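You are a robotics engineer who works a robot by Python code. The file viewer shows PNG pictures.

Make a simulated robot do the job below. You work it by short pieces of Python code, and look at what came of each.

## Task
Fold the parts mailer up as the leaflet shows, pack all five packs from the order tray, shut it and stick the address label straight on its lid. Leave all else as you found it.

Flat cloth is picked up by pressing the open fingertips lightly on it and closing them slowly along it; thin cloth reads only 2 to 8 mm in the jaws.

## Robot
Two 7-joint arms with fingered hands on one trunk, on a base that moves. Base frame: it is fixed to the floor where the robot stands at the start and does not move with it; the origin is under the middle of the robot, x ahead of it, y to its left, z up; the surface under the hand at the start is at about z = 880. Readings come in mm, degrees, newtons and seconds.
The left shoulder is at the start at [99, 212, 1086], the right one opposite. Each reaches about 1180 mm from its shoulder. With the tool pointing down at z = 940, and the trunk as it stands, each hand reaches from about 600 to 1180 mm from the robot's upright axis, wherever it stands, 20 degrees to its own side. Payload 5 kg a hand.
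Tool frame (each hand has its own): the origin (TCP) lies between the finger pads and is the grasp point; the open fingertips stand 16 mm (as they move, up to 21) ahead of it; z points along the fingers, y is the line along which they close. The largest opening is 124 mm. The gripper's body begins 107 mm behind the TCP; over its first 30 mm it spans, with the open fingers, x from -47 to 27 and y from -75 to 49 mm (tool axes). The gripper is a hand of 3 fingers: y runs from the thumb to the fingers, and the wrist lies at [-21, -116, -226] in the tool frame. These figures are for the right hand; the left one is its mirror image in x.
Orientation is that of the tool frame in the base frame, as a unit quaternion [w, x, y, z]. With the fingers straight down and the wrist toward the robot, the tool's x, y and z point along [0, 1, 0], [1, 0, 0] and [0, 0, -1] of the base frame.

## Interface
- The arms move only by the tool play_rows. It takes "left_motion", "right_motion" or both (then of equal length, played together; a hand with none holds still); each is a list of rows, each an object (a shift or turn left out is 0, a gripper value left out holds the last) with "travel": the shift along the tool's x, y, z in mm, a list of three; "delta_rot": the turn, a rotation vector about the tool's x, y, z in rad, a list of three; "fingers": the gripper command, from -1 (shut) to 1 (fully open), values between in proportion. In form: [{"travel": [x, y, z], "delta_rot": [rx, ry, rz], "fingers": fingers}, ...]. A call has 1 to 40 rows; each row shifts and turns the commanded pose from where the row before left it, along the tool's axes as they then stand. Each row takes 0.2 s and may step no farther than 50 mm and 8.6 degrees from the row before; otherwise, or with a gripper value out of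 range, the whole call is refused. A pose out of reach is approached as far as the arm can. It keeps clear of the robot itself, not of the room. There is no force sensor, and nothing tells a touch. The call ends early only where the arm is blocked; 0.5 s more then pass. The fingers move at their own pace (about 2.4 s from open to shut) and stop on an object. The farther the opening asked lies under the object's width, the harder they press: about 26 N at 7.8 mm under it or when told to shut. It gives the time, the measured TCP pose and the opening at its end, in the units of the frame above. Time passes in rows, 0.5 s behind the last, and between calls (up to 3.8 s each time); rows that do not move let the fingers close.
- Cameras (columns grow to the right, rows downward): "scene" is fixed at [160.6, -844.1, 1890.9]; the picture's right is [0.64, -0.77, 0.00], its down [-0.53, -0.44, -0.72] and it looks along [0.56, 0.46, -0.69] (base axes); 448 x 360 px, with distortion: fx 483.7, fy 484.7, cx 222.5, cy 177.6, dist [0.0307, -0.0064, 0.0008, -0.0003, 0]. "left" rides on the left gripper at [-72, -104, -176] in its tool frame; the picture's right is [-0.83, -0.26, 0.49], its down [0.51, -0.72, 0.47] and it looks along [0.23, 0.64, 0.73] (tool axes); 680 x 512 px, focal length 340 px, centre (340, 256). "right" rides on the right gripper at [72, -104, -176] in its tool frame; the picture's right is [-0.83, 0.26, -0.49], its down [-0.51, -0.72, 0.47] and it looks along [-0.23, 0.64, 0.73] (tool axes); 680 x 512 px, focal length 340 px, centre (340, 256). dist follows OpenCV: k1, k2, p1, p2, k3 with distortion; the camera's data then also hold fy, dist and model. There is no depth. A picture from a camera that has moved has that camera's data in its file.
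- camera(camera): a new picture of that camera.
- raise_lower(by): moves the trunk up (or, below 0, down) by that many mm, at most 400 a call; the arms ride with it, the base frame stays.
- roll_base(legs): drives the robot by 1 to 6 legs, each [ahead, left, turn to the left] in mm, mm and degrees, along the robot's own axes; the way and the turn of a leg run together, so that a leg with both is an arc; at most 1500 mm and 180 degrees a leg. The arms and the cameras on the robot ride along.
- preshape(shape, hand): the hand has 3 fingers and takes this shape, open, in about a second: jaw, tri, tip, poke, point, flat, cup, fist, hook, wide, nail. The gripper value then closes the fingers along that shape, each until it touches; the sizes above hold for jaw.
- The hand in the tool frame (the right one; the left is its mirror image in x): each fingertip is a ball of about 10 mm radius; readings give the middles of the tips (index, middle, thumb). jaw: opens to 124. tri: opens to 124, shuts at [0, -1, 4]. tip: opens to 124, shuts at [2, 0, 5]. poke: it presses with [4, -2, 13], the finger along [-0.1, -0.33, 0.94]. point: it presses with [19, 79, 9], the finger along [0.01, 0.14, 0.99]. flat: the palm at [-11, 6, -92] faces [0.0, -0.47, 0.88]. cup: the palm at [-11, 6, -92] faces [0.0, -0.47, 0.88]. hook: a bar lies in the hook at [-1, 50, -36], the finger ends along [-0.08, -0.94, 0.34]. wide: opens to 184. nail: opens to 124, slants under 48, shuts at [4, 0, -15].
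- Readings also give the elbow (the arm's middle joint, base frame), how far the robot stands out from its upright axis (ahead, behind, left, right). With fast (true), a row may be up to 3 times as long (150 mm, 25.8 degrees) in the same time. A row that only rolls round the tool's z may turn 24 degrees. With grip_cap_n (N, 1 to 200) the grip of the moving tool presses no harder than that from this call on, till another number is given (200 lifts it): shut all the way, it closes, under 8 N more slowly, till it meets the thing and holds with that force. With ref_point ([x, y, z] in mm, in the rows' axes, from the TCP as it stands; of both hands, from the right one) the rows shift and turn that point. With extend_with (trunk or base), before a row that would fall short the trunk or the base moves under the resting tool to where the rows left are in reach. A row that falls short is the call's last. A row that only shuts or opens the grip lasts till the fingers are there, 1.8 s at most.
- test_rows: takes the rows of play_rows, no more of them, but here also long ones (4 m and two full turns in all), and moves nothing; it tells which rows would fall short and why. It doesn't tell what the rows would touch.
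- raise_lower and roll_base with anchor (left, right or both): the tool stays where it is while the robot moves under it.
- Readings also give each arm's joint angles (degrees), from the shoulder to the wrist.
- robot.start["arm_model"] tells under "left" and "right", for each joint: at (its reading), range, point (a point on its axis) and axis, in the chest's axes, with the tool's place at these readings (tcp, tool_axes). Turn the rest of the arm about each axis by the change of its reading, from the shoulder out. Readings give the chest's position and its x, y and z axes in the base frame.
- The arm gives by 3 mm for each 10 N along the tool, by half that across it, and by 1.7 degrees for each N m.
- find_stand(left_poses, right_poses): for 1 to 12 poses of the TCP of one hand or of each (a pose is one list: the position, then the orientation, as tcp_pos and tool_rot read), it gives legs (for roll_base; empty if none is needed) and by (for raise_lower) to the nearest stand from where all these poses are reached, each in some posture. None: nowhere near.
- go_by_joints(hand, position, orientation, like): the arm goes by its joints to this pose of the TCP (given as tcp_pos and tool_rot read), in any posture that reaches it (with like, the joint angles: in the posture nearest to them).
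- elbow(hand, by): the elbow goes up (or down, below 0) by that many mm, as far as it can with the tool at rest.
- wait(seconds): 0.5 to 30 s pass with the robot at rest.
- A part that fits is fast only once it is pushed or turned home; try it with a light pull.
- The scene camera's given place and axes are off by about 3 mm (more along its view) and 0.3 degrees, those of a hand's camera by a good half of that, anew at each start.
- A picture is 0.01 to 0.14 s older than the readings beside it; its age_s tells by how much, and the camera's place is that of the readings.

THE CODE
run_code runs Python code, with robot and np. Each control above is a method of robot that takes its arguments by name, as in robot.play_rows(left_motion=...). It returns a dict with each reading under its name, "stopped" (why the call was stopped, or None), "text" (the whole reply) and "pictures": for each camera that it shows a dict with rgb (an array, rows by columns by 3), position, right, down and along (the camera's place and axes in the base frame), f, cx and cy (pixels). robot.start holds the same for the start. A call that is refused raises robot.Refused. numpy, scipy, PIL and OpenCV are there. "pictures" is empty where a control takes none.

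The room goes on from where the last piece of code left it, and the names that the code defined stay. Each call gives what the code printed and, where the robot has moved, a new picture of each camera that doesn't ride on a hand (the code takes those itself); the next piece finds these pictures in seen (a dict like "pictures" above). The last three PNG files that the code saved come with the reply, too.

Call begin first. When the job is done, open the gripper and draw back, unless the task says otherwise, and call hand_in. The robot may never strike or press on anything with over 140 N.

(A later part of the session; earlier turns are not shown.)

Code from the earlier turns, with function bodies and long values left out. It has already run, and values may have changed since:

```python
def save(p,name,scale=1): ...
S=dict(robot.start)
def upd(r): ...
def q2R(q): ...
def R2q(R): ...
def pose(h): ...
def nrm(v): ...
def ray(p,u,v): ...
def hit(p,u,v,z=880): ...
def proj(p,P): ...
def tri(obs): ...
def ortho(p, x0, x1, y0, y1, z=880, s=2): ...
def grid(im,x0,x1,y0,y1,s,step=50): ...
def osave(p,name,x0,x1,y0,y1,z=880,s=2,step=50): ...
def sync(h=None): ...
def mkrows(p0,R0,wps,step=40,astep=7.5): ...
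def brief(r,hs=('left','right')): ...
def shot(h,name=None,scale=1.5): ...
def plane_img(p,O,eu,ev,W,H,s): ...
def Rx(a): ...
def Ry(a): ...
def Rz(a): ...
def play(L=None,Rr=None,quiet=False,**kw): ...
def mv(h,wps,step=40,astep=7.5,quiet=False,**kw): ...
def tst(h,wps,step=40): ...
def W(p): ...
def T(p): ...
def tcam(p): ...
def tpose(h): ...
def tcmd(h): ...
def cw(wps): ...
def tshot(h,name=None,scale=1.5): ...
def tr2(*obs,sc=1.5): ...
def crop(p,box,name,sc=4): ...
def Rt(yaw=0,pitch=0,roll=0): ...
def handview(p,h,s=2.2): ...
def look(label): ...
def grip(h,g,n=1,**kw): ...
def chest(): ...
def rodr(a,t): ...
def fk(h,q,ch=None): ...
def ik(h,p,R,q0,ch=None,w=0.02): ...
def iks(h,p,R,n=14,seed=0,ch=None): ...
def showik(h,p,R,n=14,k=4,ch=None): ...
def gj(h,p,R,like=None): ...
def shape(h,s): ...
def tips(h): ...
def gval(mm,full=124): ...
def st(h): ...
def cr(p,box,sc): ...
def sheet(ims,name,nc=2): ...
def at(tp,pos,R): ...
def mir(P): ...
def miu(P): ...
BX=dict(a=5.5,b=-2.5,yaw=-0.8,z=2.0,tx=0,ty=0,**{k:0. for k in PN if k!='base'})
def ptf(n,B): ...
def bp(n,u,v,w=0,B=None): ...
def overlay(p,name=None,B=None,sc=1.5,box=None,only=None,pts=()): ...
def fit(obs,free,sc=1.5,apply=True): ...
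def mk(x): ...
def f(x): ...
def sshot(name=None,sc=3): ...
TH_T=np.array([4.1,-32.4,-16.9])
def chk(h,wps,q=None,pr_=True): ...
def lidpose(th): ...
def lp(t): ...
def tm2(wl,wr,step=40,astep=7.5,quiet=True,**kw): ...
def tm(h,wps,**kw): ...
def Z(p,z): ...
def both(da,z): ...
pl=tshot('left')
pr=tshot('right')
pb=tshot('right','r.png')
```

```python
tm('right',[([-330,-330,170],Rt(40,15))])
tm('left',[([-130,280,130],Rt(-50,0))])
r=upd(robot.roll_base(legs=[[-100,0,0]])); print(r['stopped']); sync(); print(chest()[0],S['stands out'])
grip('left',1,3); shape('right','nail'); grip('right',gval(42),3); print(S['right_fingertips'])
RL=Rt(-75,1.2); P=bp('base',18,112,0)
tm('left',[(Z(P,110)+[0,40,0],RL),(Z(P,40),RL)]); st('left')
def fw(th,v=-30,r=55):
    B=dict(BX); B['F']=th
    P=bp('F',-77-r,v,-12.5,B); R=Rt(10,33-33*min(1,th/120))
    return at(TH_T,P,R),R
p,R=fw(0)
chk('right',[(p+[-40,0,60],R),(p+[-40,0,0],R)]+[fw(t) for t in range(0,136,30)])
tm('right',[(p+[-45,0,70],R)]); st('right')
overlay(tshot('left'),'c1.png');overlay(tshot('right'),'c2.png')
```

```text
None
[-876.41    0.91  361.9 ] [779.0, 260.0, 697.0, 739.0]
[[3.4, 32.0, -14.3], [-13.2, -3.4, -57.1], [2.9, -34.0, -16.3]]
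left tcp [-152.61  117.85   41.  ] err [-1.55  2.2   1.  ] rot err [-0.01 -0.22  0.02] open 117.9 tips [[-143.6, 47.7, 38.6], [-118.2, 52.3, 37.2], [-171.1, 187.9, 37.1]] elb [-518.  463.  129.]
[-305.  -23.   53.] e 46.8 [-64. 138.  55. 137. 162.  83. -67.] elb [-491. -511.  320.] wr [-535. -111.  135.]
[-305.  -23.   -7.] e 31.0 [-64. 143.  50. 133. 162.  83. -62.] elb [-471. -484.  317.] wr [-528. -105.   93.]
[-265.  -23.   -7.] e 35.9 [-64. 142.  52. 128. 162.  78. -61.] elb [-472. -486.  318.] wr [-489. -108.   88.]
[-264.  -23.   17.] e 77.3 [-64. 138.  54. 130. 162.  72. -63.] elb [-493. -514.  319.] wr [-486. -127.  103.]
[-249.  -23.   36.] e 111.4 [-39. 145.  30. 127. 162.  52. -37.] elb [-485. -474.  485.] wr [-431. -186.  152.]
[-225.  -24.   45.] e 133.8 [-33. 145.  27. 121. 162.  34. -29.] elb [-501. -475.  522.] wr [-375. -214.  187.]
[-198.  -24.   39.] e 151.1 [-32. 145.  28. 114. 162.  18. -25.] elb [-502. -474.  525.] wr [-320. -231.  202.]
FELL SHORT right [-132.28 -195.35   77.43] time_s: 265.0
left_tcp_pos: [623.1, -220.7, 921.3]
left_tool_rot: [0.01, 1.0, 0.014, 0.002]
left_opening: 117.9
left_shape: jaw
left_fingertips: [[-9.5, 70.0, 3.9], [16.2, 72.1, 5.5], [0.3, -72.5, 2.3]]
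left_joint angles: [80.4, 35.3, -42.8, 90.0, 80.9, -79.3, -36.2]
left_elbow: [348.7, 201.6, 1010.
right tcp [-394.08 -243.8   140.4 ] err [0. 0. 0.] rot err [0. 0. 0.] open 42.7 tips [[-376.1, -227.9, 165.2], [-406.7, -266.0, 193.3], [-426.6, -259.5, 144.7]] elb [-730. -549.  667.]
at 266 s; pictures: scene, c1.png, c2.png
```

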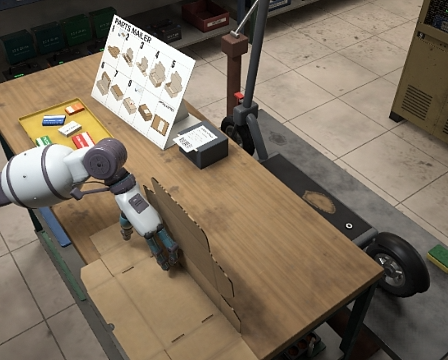

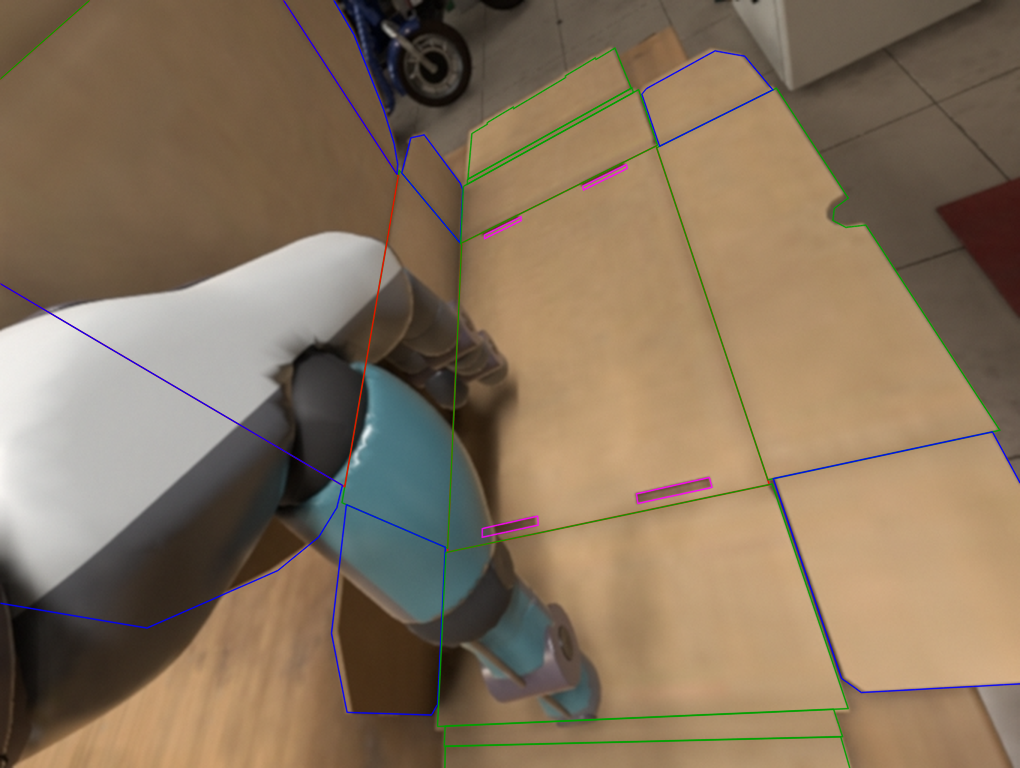

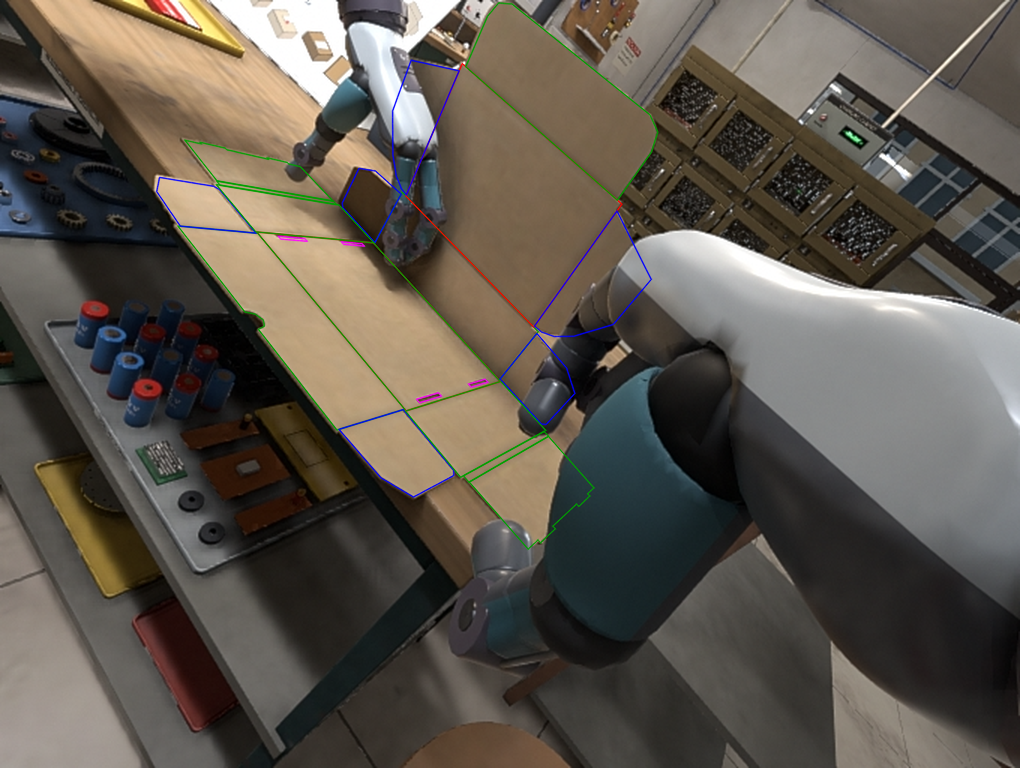

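```python
_play=play
def play(L=None,Rr=None,quiet=False,check=True,**kw):
    if check:
        a={}
        n=max(len(L or []),len(Rr or [])); z={'travel':[0,0,0]}
        if L is not None: a['left_motion']=(L+[z]*n)[:min(n,40)]
        if Rr is not None: a['right_motion']=(Rr+[z]*n)[:min(n,40)]
        t=robot.test_rows(**a)['text']
        if 'would fall short' in t: raise RuntimeError(t[:500])
    return _play(L,Rr,quiet,**kw)
showik('right',[-380,-280,170],Rt(25,20))
gj('right',[-380,-280,170],Rt(25,20),like=[70,50,-50,120,50,-60,30])
p,R=fw(0)
chk('right',[(p+[-40,0,60],R),(p+[-40,0,0],R)]+[fw(t) for t in range(0,136,30)])
```

```text
right none
t=272.0 stopped=None
  right pos [311.6, -554.7, 1050.1] rot [0.107, 0.621, 0.765, 0.133] open 42.7 j [60.6, 94.3, -35.5, 142.6, 54.6, -36.7, 43.7]
[-305.  -23.   53.] e 0.0 [ 58.  36. -54. 137. -10. -78.  57.] elb [-647. -472.   12.] wr [-518.  -83.  179.]
[-305.  -23.   -7.] e 0.0 [ 53.  37. -57. 133. -16. -72.  61.] elb [-677. -478.   -2.] wr [-518.  -83.  119.]
[-265.  -23.   -7.] e 0.0 [ 56.  36. -56. 128. -13. -69.  60.] elb [-657. -471.    4.] wr [-478.  -83.  119.]
[-264.  -23.   17.] e 0.0 [ 62.  35. -54. 129.   1. -78.  56.] elb [-620. -462.   23.] wr [-457.  -79.  173.]
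[-249.  -23.   36.] e 0.0 [ 68.  33. -51. 126.  13. -85.  52.] elb [-582. -446.   42.] wr [-418.  -75.  220.]
[-225.  -24.   45.] e 0.0 [ 73.  30. -50. 119.  23. -89.  48.] elb [-548. -426.   61.] wr [-366.  -70.  251.]
[-198.  -24.   39.] e 0.0 [ 76.  27. -49. 111.  30. -93.  44.] elb [-522. -404.   75.] wr [-308.  -66.  264.]
at 272 s; pictures: scene
```

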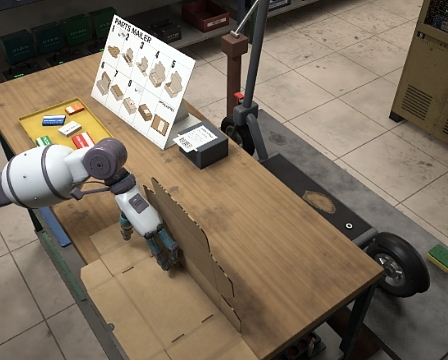

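```python
p,R=fw(0)
tm('right',[(p+[-40,-80,110],R),(p+[-36,0,40],R)]); st('right')
P=bp('base',14,112,0)
tm('left',[(Z(P,20),RL),(Z(P,11.5),RL,None,3)]); st('left')
tm('right',[(p+[-36,0,-2],R)],step=15); st('right')
tm('right',[(p+[0,0,-2],R)],step=10); st('right')
overlay(tshot('left'),'c1.png');overlay(tshot('right'),'c2.png')
```

```text
Traceback (most recent call last):
  File "code51", line 3, in <module>
    tm('right',[(p+[-40,-80,110],R),(p+[-36,0,40],R)]); st('right')
    ~~^^^^^^^^^^^^^^^^^^^^^^^^^^^^^^^^^^^^^^^^^^^^^^^^
  File "code43", line 18, in tm
    r=mv(h,cw(wps),**kw)
  File "code5", line 24, in mv
    r=play(rows if h=='left' else None,rows if h=='right' else None,quiet,**kw)
  File "code50", line 10, in play
    if 'would fall short' in t: raise RuntimeError(t[:500])
                                ^^^^^^^^^^^^^^^^^^^^^^^^^^^
RuntimeError: right hand would fall short: row 2, 3, 4, 5, 6, 7, 8, 9 (row 2: joint 4 at its end (1 is at the shoulder); short by 34.0 mm and 3.0 degrees; another posture of the arm reaches the last pose; with extend_with the robot looks for a place from which the rows are in reach)
right fingertips at the last pose, as now bent (base frame): [[465.0, -321.0, 942.0], [411.0, -334.0, 959.0], [411.0, -318.0, 909.0]]
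at 274 s; pictures: scene
```

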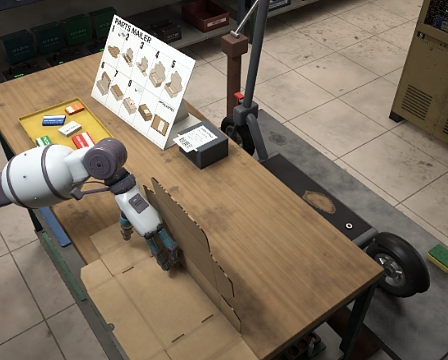

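```python
p,R=fw(0)
tm('right',[([-300,-250,100],Rt(25,20)),([-285,-100,65],Rt(15,28)),(p+[-36,0,40],R)]); st('right'); print(S['right_joint angles'])
P=bp('base',14,112,0)
tm('left',[(Z(P,20),RL),(Z(P,11.5),RL,None,3)]); st('left')
tm('right',[(p+[-36,0,-2],R)],step=15); st('right')
tm('right',[(p+[0,0,-2],R)],step=10); st('right')
overlay(tshot('left'),'c1.png');overlay(tshot('right'),'c2.png')
```

```text
right tcp [-299.55  -22.52   34.1 ] err [1.74 0.74 1.13] rot err [0.27 0.19 0.01] open 42.7 tips [[-283.2, -15.9, 63.7], [-330.5, -41.6, 80.1], [-335.6, -25.3, 30.1]] elb [-658. -471.    7.]
[55.8, 36.2, -54.5, 134.9, -11.7, -75.4, 58.1]
left tcp [-154.47  116.59   17.  ] err [0.59 0.92 5.5 ] rot err [-0.17 -0.5   0.25] open 116.7 tips [[-145.2, 46.5, 14.9], [-120.1, 51.0, 15.1], [-173.2, 186.5, 12.8]] elb [-529.  470.  117.]
right tcp [-302.38  -21.85   -7.8 ] err [-1.09  1.41  1.23] rot err [0.19 0.07 0.06] open 42.7 tips [[-286.1, -15.2, 21.9], [-333.5, -40.9, 38.2], [-338.4, -24.7, -11.9]] elb [-680. -472.   -4.]
right tcp [-266.53  -23.55   -8.1 ] err [-1.24 -0.29  0.93] rot err [ 0.11  0.16 -0.04] open 42.7 tips [[-250.1, -16.9, 21.5], [-297.6, -42.5, 38.0], [-302.5, -26.3, -12.2]] elb [-662. -471.    5.]
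at 285 s; pictures: scene, c1.png, c2.png
```

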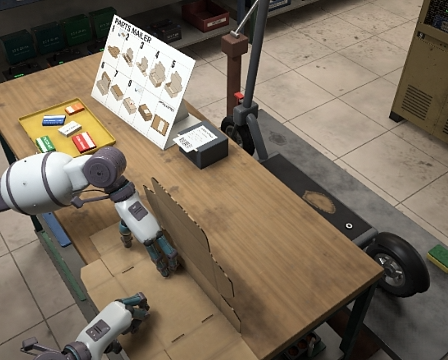

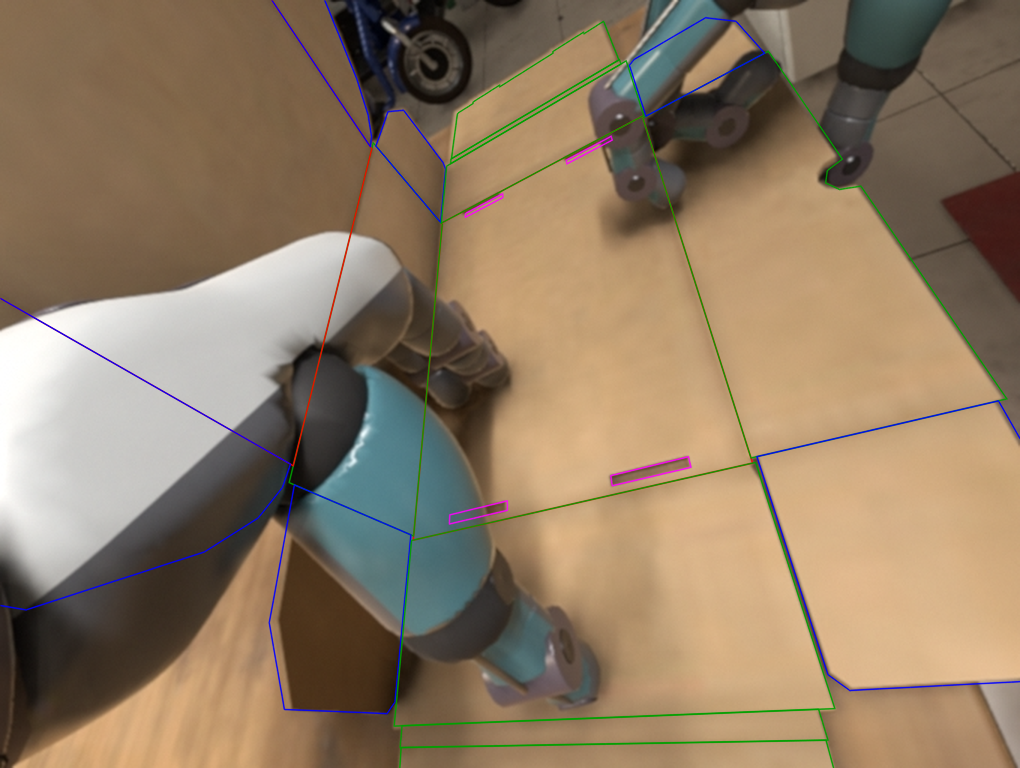

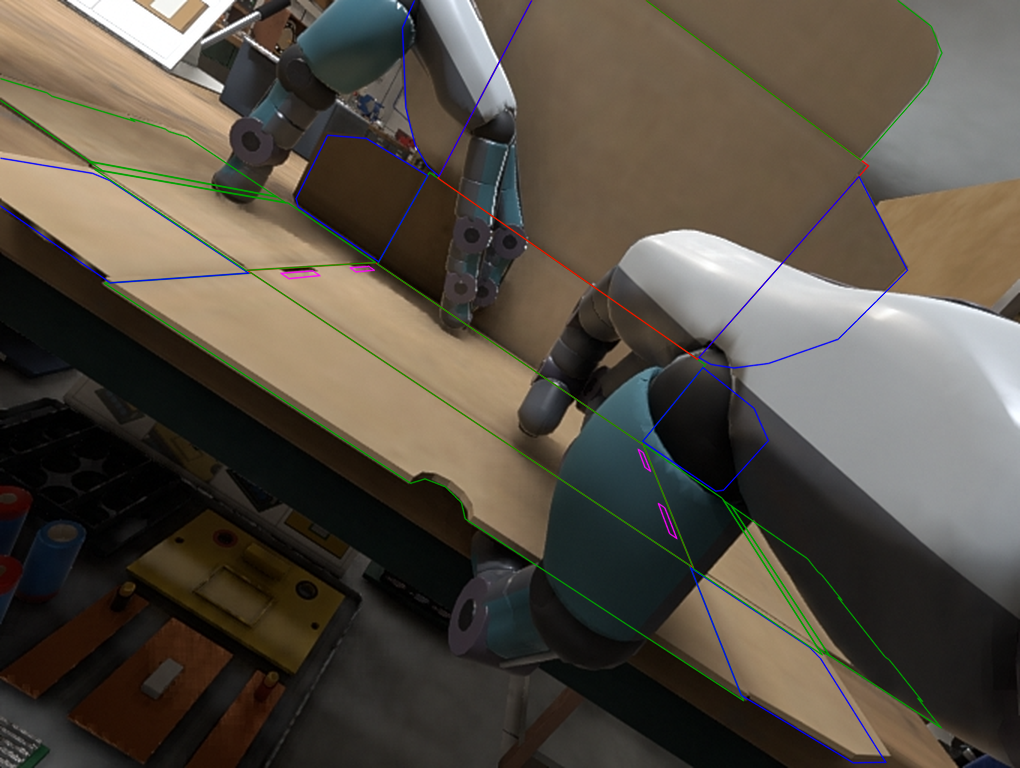

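```python
tm('right',[fw(t) for t in range(5,101,5)]); st('right')
BX['F']=100
overlay(tshot('left'),'c1.png');overlay(tshot('right'),'c2.png')
```

```text
right tcp [-216.22  -25.12   44.6 ] err [-0.7  -1.14 -0.02] rot err [ 0.04 -0.17 -0.11] open 42.2 tips [[-188.4, -16.4, 63.1], [-222.8, -39.7, 101.1], [-248.4, -27.8, 58.6]] elb [-541. -418.   67.]
at 292 s; pictures: scene, c1.png, c2.png
```

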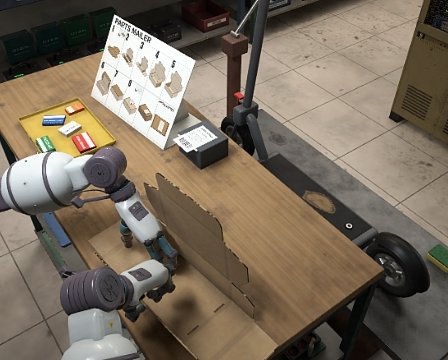

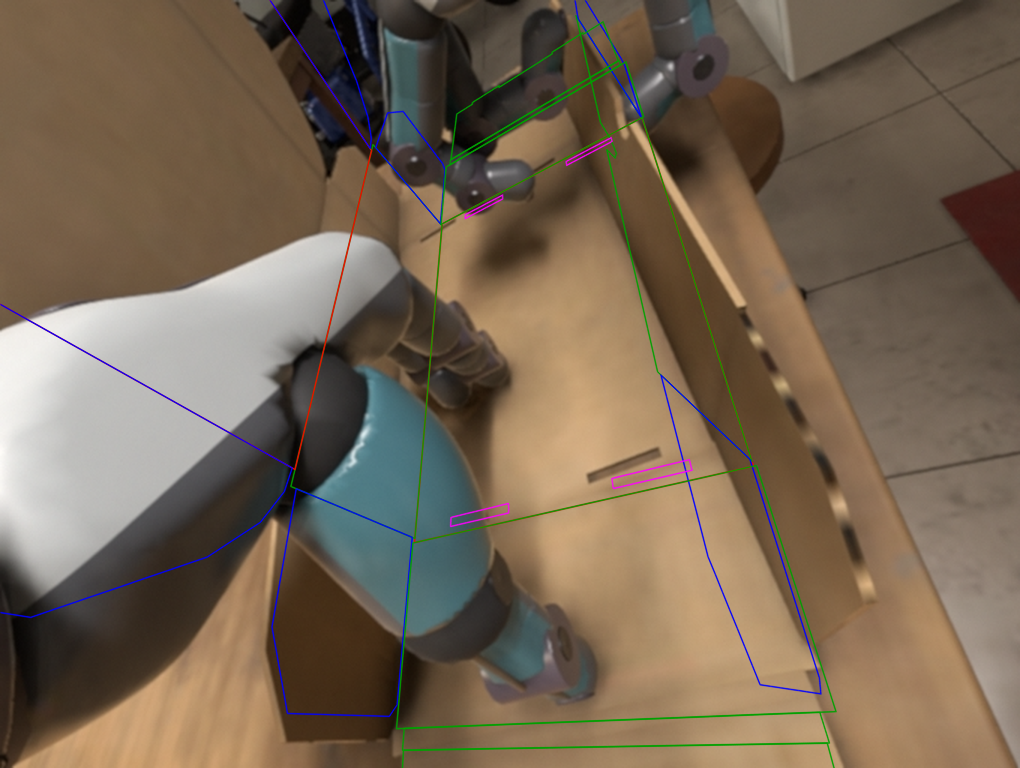

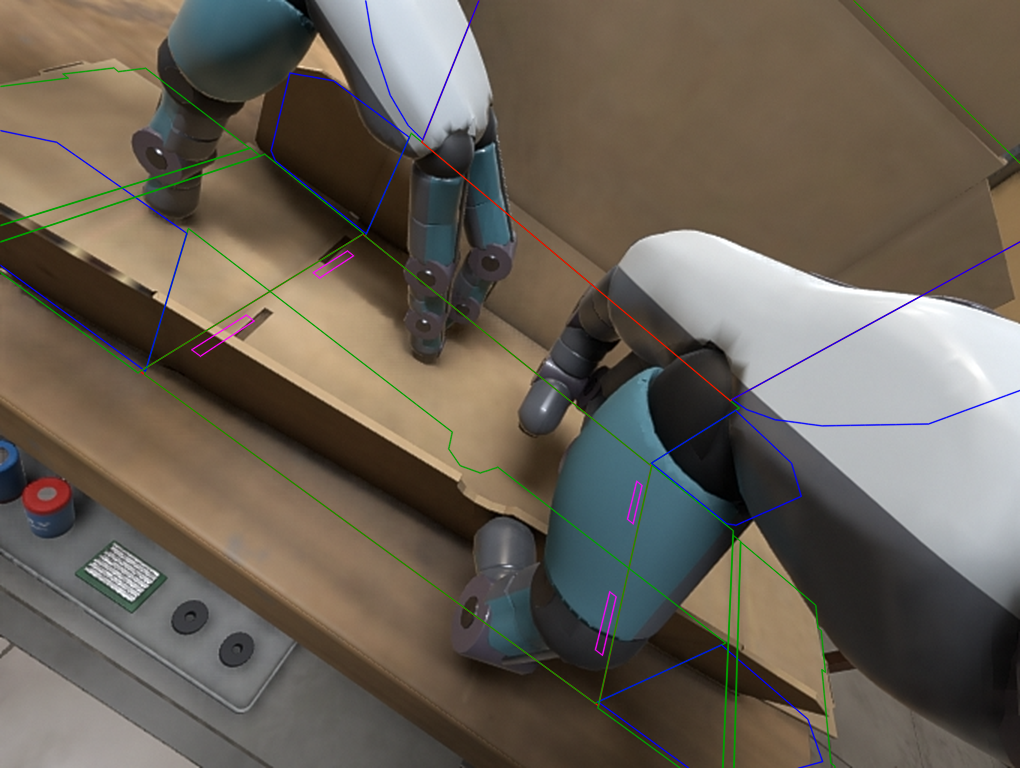

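```python
pl=tshot('left'); pr=tshot('right')
fit([(pl,'base',-24.5,113,588,478),(pl,'base',-56,113,660,452),(pl,'base',56,-113,421,240),(pl,'base',24.5,-113,455,221),(pl,'base',-56,-113,554,160),(pl,'F',-150,117,740,307),(pr,'base',56,113,349,237),(pr,'base',24.5,113,320,261),(pr,'F',-150,117,155,292),(pr,'F',-150,10,463,478)],['a','b','yaw','F'])
P=tcmd('left')[0]; RL=Rt(-75,-1.5)
tm('left',[(Z(P,11.5),RL,None,2)]); st('left')
tm('left',[(Z(P,10),RL,None,2)]); st('left')
overlay(tshot('left'),'c1.png')
```

```text
{'a': -145.4, 'b': 3.9, 'yaw': 6.8, 'F': 72.4} res [[2.0, 3.0], [2.0, 2.0], [2.0, 6.0], [3.0, 4.0], [2.0, 4.0], [3.0, 1.0], [3.0, 3.0], [5.0, 4.0], [3.0, -1.0], [1.0, 0.0]]
left tcp [-154.32  116.83   18.4 ] err [0.74 1.16 6.9 ] rot err [-1.2  -0.92  0.35] open 121.1 tips [[-144.9, 46.8, 14.3], [-120.6, 51.2, 13.4], [-173.7, 187.7, 16.7]] elb [-523.  465.  120.]
left tcp [-154.68  116.64   18.2 ] err [0.38 0.97 8.2 ] rot err [-1.56 -0.89  0.47] open 118.0 tips [[-145.1, 46.6, 14.5], [-120.5, 53.0, 14.1], [-174.2, 187.5, 16.1]] elb [-524.  466.  119.]
at 296 s; pictures: scene, c1.png
```

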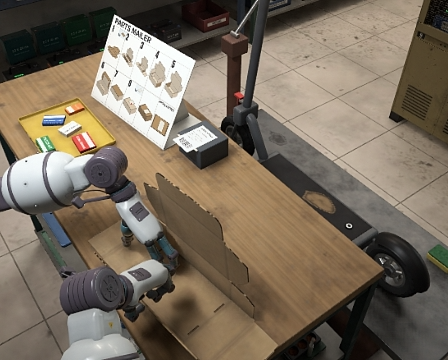

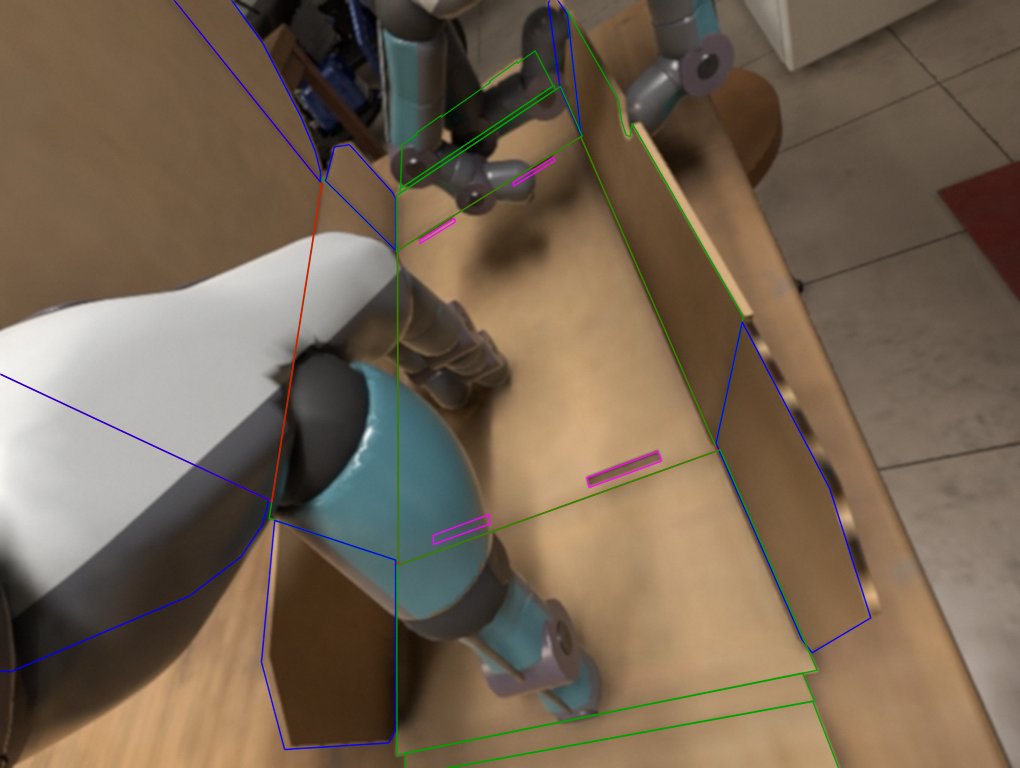

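```python
RL=Rt(-75,0.2)
tm('left',[(Z(P,9),RL,None,2)]); st('left')
def fw(th,v=-30,r=55):
    B=dict(BX); B['F']=th
    P=bp('F',-77-r,v,-12,B); R=Rt(10,6-6*min(1,max(0,th-72)/50))
    return at(TH_T,P,R),R
print(fw(72)[0],tcmd('right')[0])
tm('right',[fw(t) for t in range(72,106,3)]); st('right')
BX['F']=105
overlay(tshot('left'),'c1.png')
```

```text
left tcp [-154.75  116.94   17.1 ] err [0.31 1.26 8.1 ] rot err [-1.25 -0.78  0.36] open 122.8 tips [[-145.3, 46.8, 15.1], [-120.7, 53.2, 14.7], [-174.1, 187.8, 13.2]] elb [-527.  465.  117.]
[-212.29  -36.51   37.18] [-215.52  -23.97   44.62]
right tcp [-184.07  -33.75   41.6 ] err [-1.62 -0.75 -0.9 ] rot err [-0.15 -0.18  0.13] open 42.4 tips [[-155.2, -24.7, 58.2], [-187.3, -47.5, 98.6], [-217.7, -35.9, 56.0]] elb [-524. -408.   76.]
at 301 s; pictures: scene, c1.png
```

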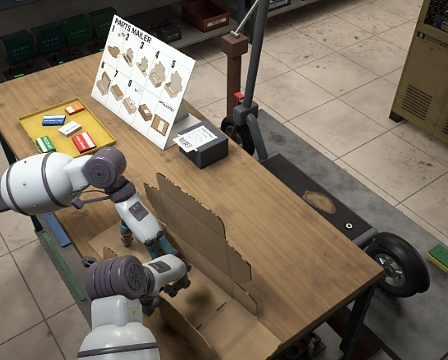

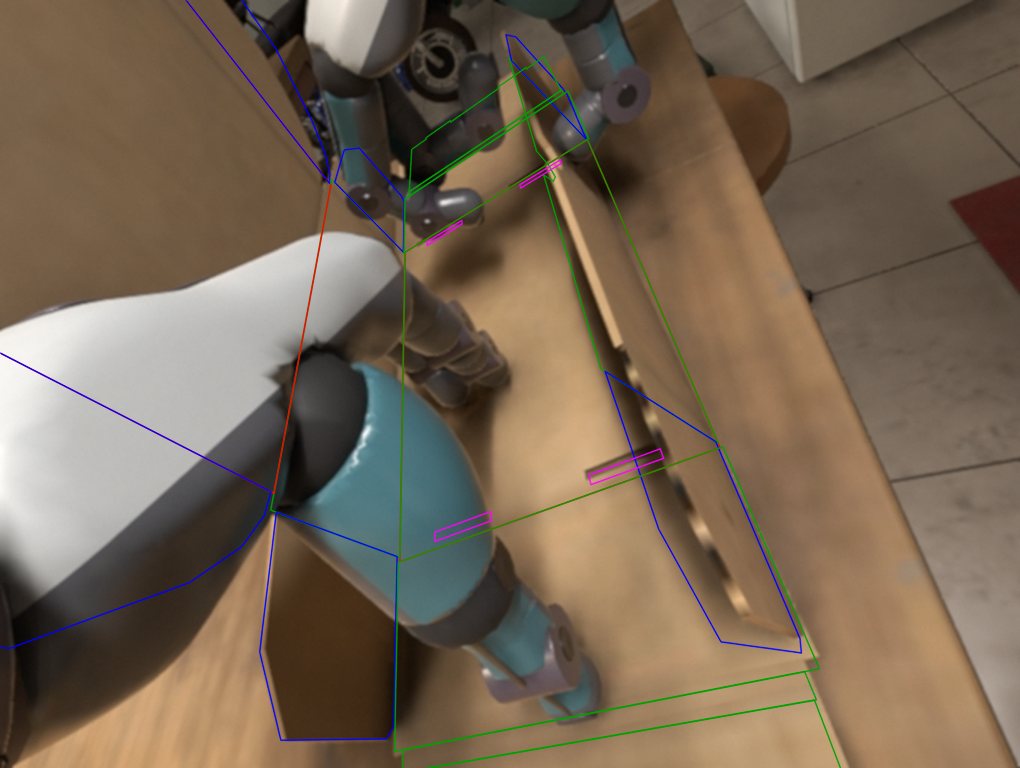

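```python
tm('right',[fw(t) for t in range(108,136,3)]); st('right'); upd(robot.wait(seconds=1))
BX['F']=131
pl=tshot('left'); overlay(pl,'c1.png'); pr=tshot('right'); overlay(pr,'c3.png')
tm('right',[fw(t) for t in range(130,79,-5)]); st('right')
BX['F']=92
pl2=tshot('left'); overlay(pl2,'c2.png')
```

```text
right tcp [-157.62  -30.48   34.1 ] err [-2.16 -0.66  1.62] rot err [-0.03  0.16  0.22] open 42.4 tips [[-128.1, -21.3, 49.5], [-158.5, -44.0, 91.2], [-189.5, -33.3, 51.5]] elb [-511. -398.   84.]
right tcp [-206.49  -35.86   39.3 ] err [-0.96 -0.15 -0.79] rot err [-0.21  0.13 -0.12] open 42.2 tips [[-178.4, -27.1, 57.3], [-212.4, -50.1, 95.9], [-239.3, -38.9, 53.7]] elb [-539. -424.   65.]
at 312 s; pictures: scene, c1.png, c3.png, c2.png
```

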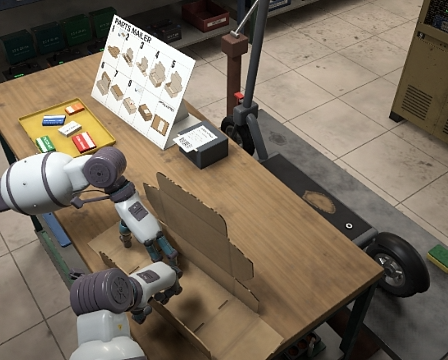

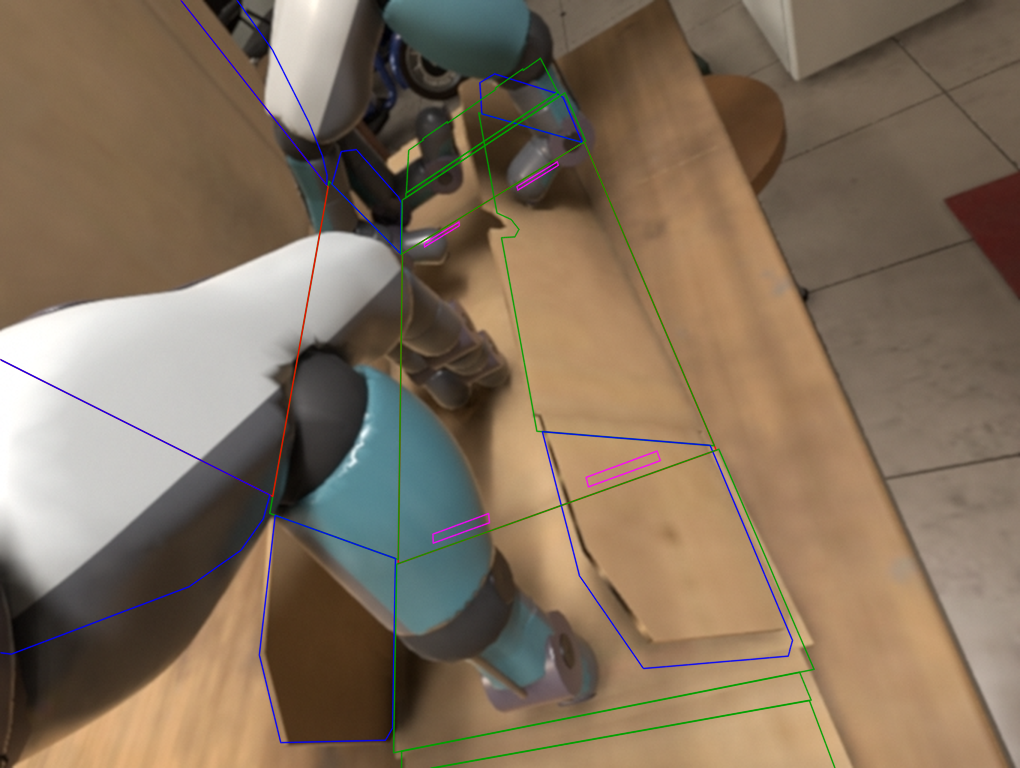

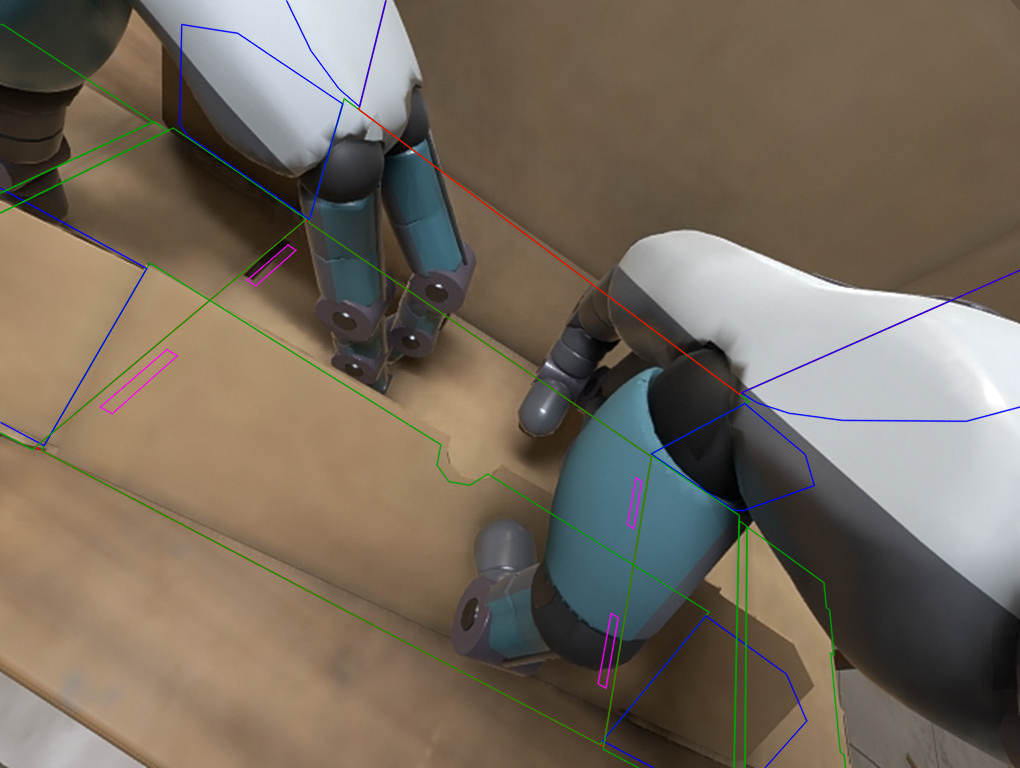

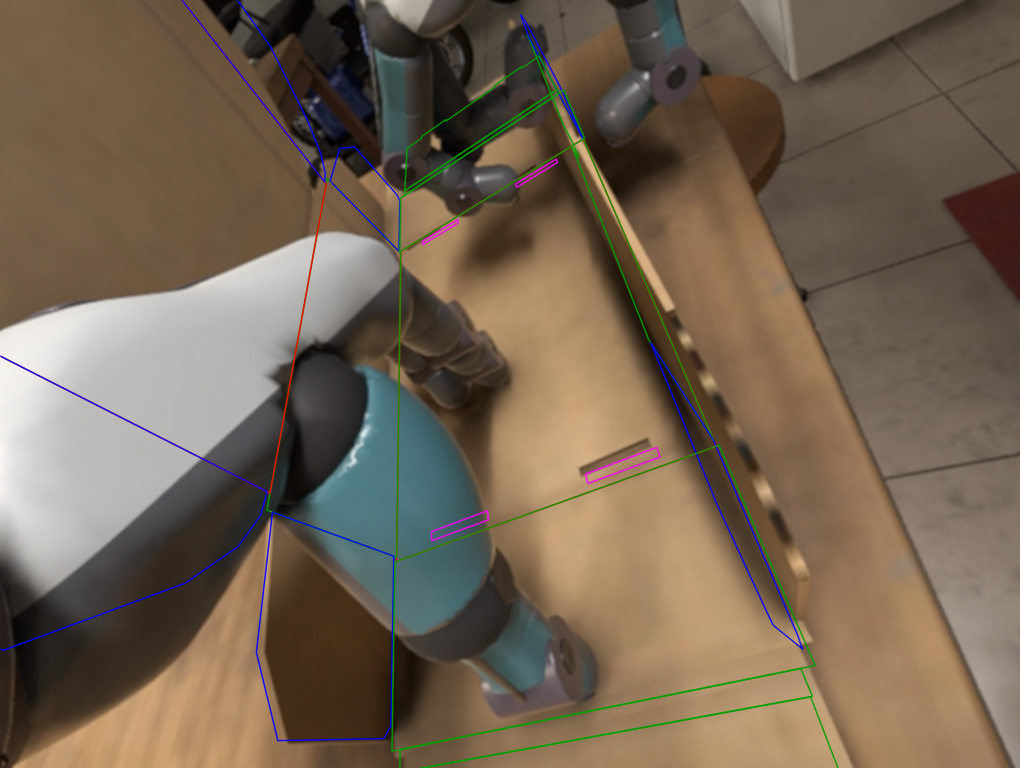

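```python
pr2=tshot('right'); overlay(pr2,'c1.png')
fit([(pl2,'base',-24.5,113,581,472),(pl2,'base',-56,113,649,442),(pl2,'F',-150,117,667,312),(pl2,'oL',-78,193,812,638),(pl2,'base',56,-113,406,250),(pl2,'base',24.5,-113,436,234),(pl2,'eFL',-132,189,792,580)],['a','b','yaw','F'])
fit([(pl,'F',-150,117,535,416),(pl,'F',-150,10,490,234),(pl,'eFL',-132,189,648,643)],['F'],apply=False)
overlay(pl2,'c2.png');overlay(pr2,'c1.png'); st('left')
```

```text
{'a': -136.4, 'b': 2.7, 'yaw': 10.1, 'F': 85.3} res [[-2.0, 0.0], [-1.0, 0.0], [-5.0, -1.0], [-2.0, -1.0], [0.0, 3.0], [4.0, -3.0], [5.0, 1.0]]
{'F': 127.9} res [[-2.0, 0.0], [-2.0, -0.0], [2.0, -0.0]]
left tcp [-153.82  115.61   16.3 ] err [ 1.24 -0.06  7.3 ] rot err [-0.81 -0.67  0.59] open 110.7 tips [[-144.1, 45.6, 13.7], [-119.1, 50.7, 13.1], [-172.6, 181.1, 14.0]] elb [-525.  467.  117.]
at 314 s; pictures: c2.png, c1.png
```

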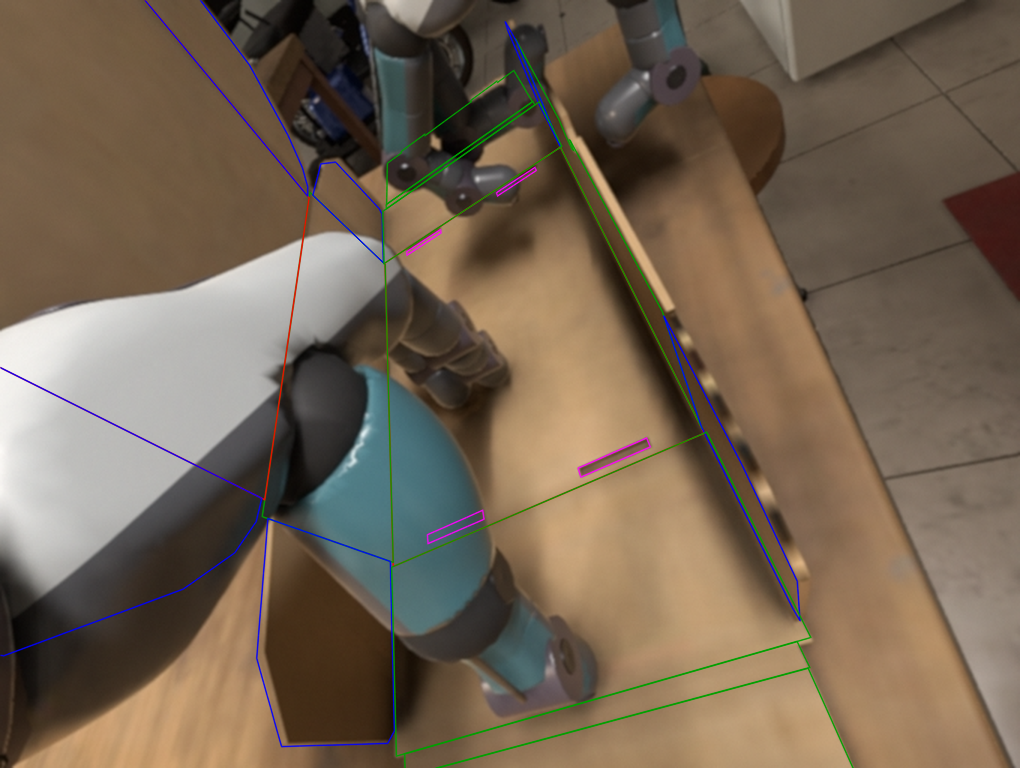

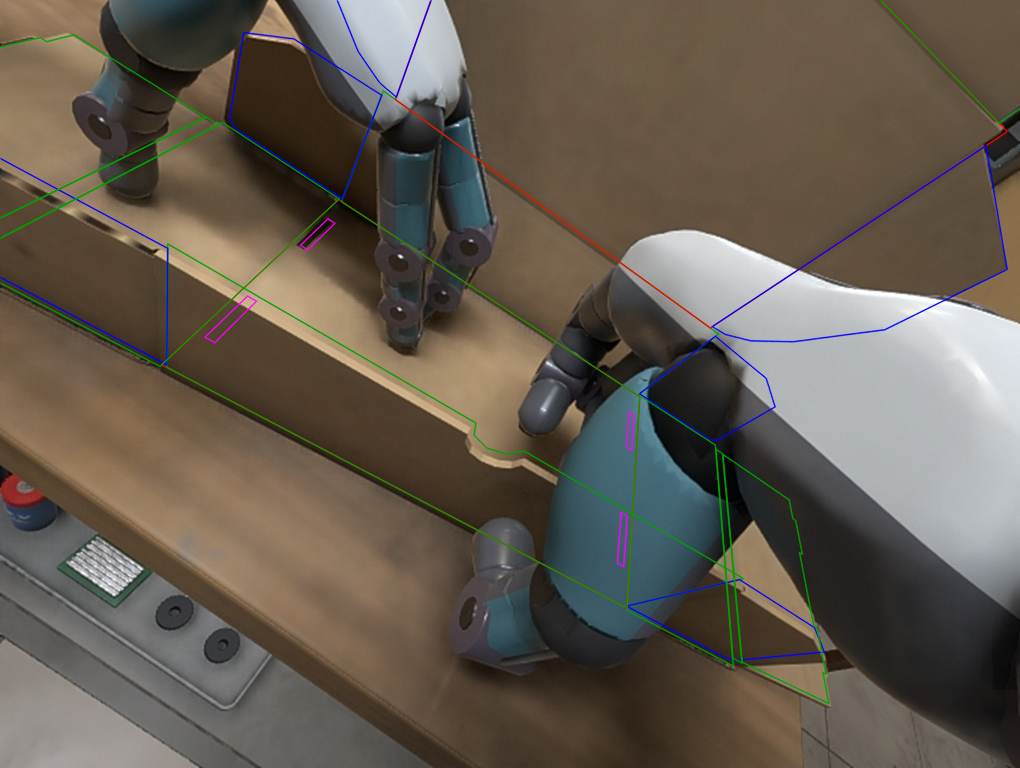

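```python
def Rb(yaw=0,pitch=0,roll=0): return Rz(BX['yaw'])@Rt(yaw,pitch,roll)
def bb(u,v,z): return Z(bp('base',u,v,0),z)
P=tcmd('left')[0]
tm('left',[(Z(P,30),None)]); grip('left',0.9,2)
RL=Rb(-82,0.6); P=bb(24,108,0)
tm('left',[(Z(P,30),RL),(Z(P,10),RL,None,3)]); st('left')
def fw(th,v=-28,r=55):
    B=dict(BX); B['F']=th
    P=bp('F',-77-r,v,-12.5,B); R=Rb(5,5-9*min(1,max(0,th-80)/60))
    return at(TH_T,P,R),R
tm('right',[fw(80)])
tm('right',[fw(t) for t in list(range(88,137,8))+[141,145,145]]); st('right')
pl=tshot('left'); BX['F']=143; overlay(pl,'c1.png')
tm('right',[fw(t) for t in range(137,79,-7)]); st('right')
BX['F']=94
pl2=tshot('left'); overlay(pl2,'c2.png')
```

```text
left tcp [-132.4  114.1   16.4] err [-0.81  0.85  6.4 ] rot err [-0.55 -0.49 -0.06] open 116.5 tips [[-119.6, 49.6, 12.0], [-96.5, 54.5, 13.7], [-154.4, 179.7, 11.8]] elb [-515.  455.  121.]
right tcp [-140.5  -29.    27.7] err [-1.65 -1.45  3.03] rot err [-0.06  0.12 -0.22] open 43.1 tips [[-110.9, -17.2, 41.0], [-137.4, -41.5, 84.9], [-170.7, -35.3, 47.3]] elb [-500. -385.   97.]
right tcp [-194.66  -38.1    41.2 ] err [-0.36 -0.95  0.93] rot err [ 0.09  0.01 -0.05] open 42.6 tips [[-167.5, -26.9, 59.2], [-200.4, -53.1, 96.7], [-227.6, -43.9, 55.2]] elb [-539. -433.   75.]
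at 325 s; pictures: scene, c1.png, c2.png
```

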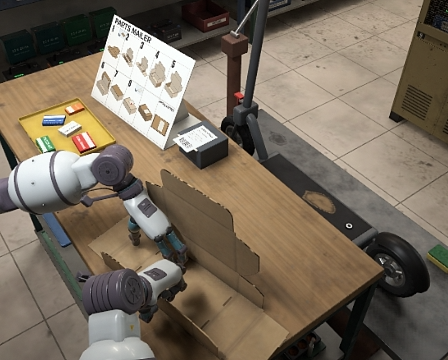

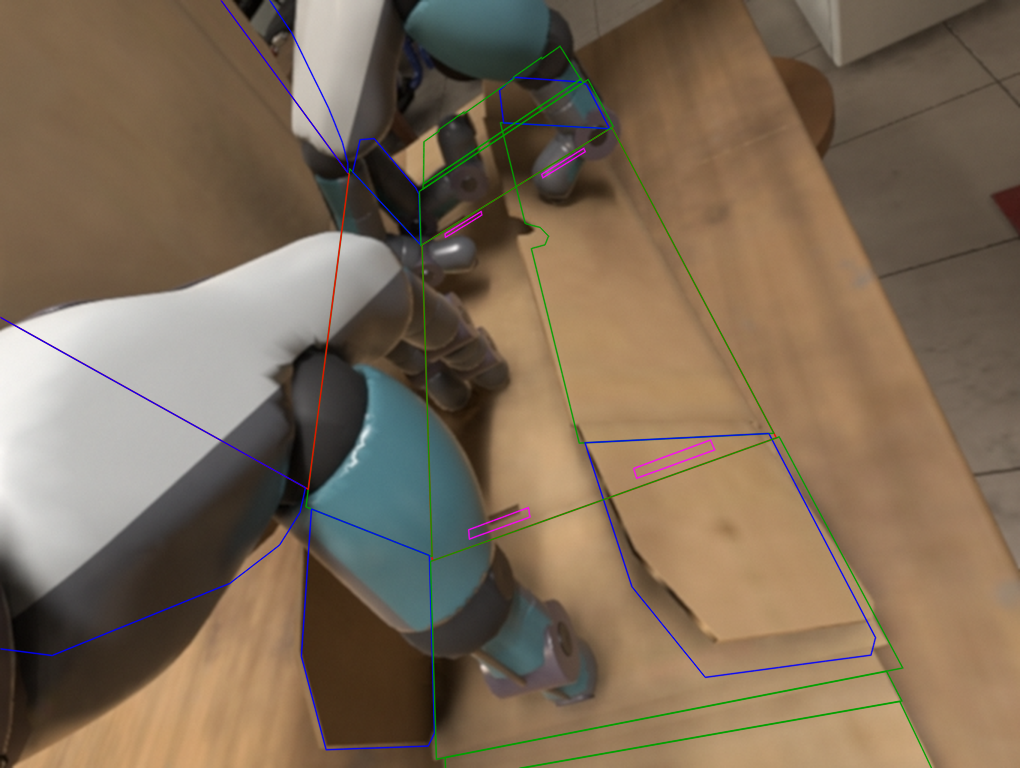

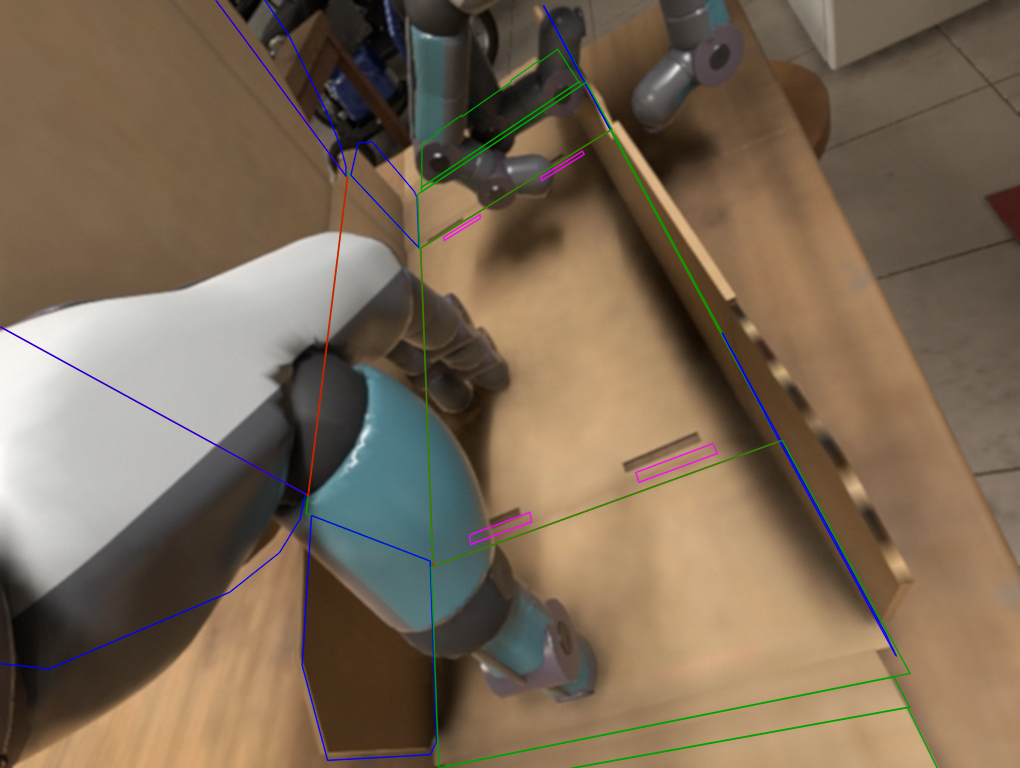

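```python
pr2=tshot('right')
fit([(pl2,'base',-24.5,113,625,468),(pl2,'base',-56,113,698,436),(pl2,'base',24.5,113,519,513),(pl2,'F',-150,117,727,300),(pl2,'oL',-78,193,890,648),(pl2,'base',56,-113,428,241),(pl2,'base',24.5,-113,463,221),(pl2,'eFL',-132,189,896,585)],['a','b','yaw','F'])
fit([(pl,'F',-150,117,573,428),(pl,'F',-150,10,517,236),(pl,'eFL',-132,189,712,642)],['F'],apply=False)
overlay(pl2,'c2.png');overlay(pr2,'c1.png'); st('left')
```

```text
{'a': -127.5, 'b': -0.1, 'yaw': 12.2, 'F': 86.7} res [[-1.0, 1.0], [0.0, 1.0], [2.0, -1.0], [2.0, -0.0], [-1.0, -4.0], [2.0, 4.0], [2.0, 1.0], [-1.0, 2.0]]
{'F': 136.4} res [[-1.0, -8.0], [1.0, -1.0], [-9.0, 5.0]]
left tcp [-132.17  113.13   16.5 ] err [-0.58 -0.13  6.5 ] rot err [-0.52 -0.6   0.06] open 111.3 tips [[-118.6, 45.0, 14.0], [-96.5, 51.6, 13.4], [-152.9, 175.8, 12.0]] elb [-515.  454.  119.]
at 327 s; pictures: c2.png, c1.png
```

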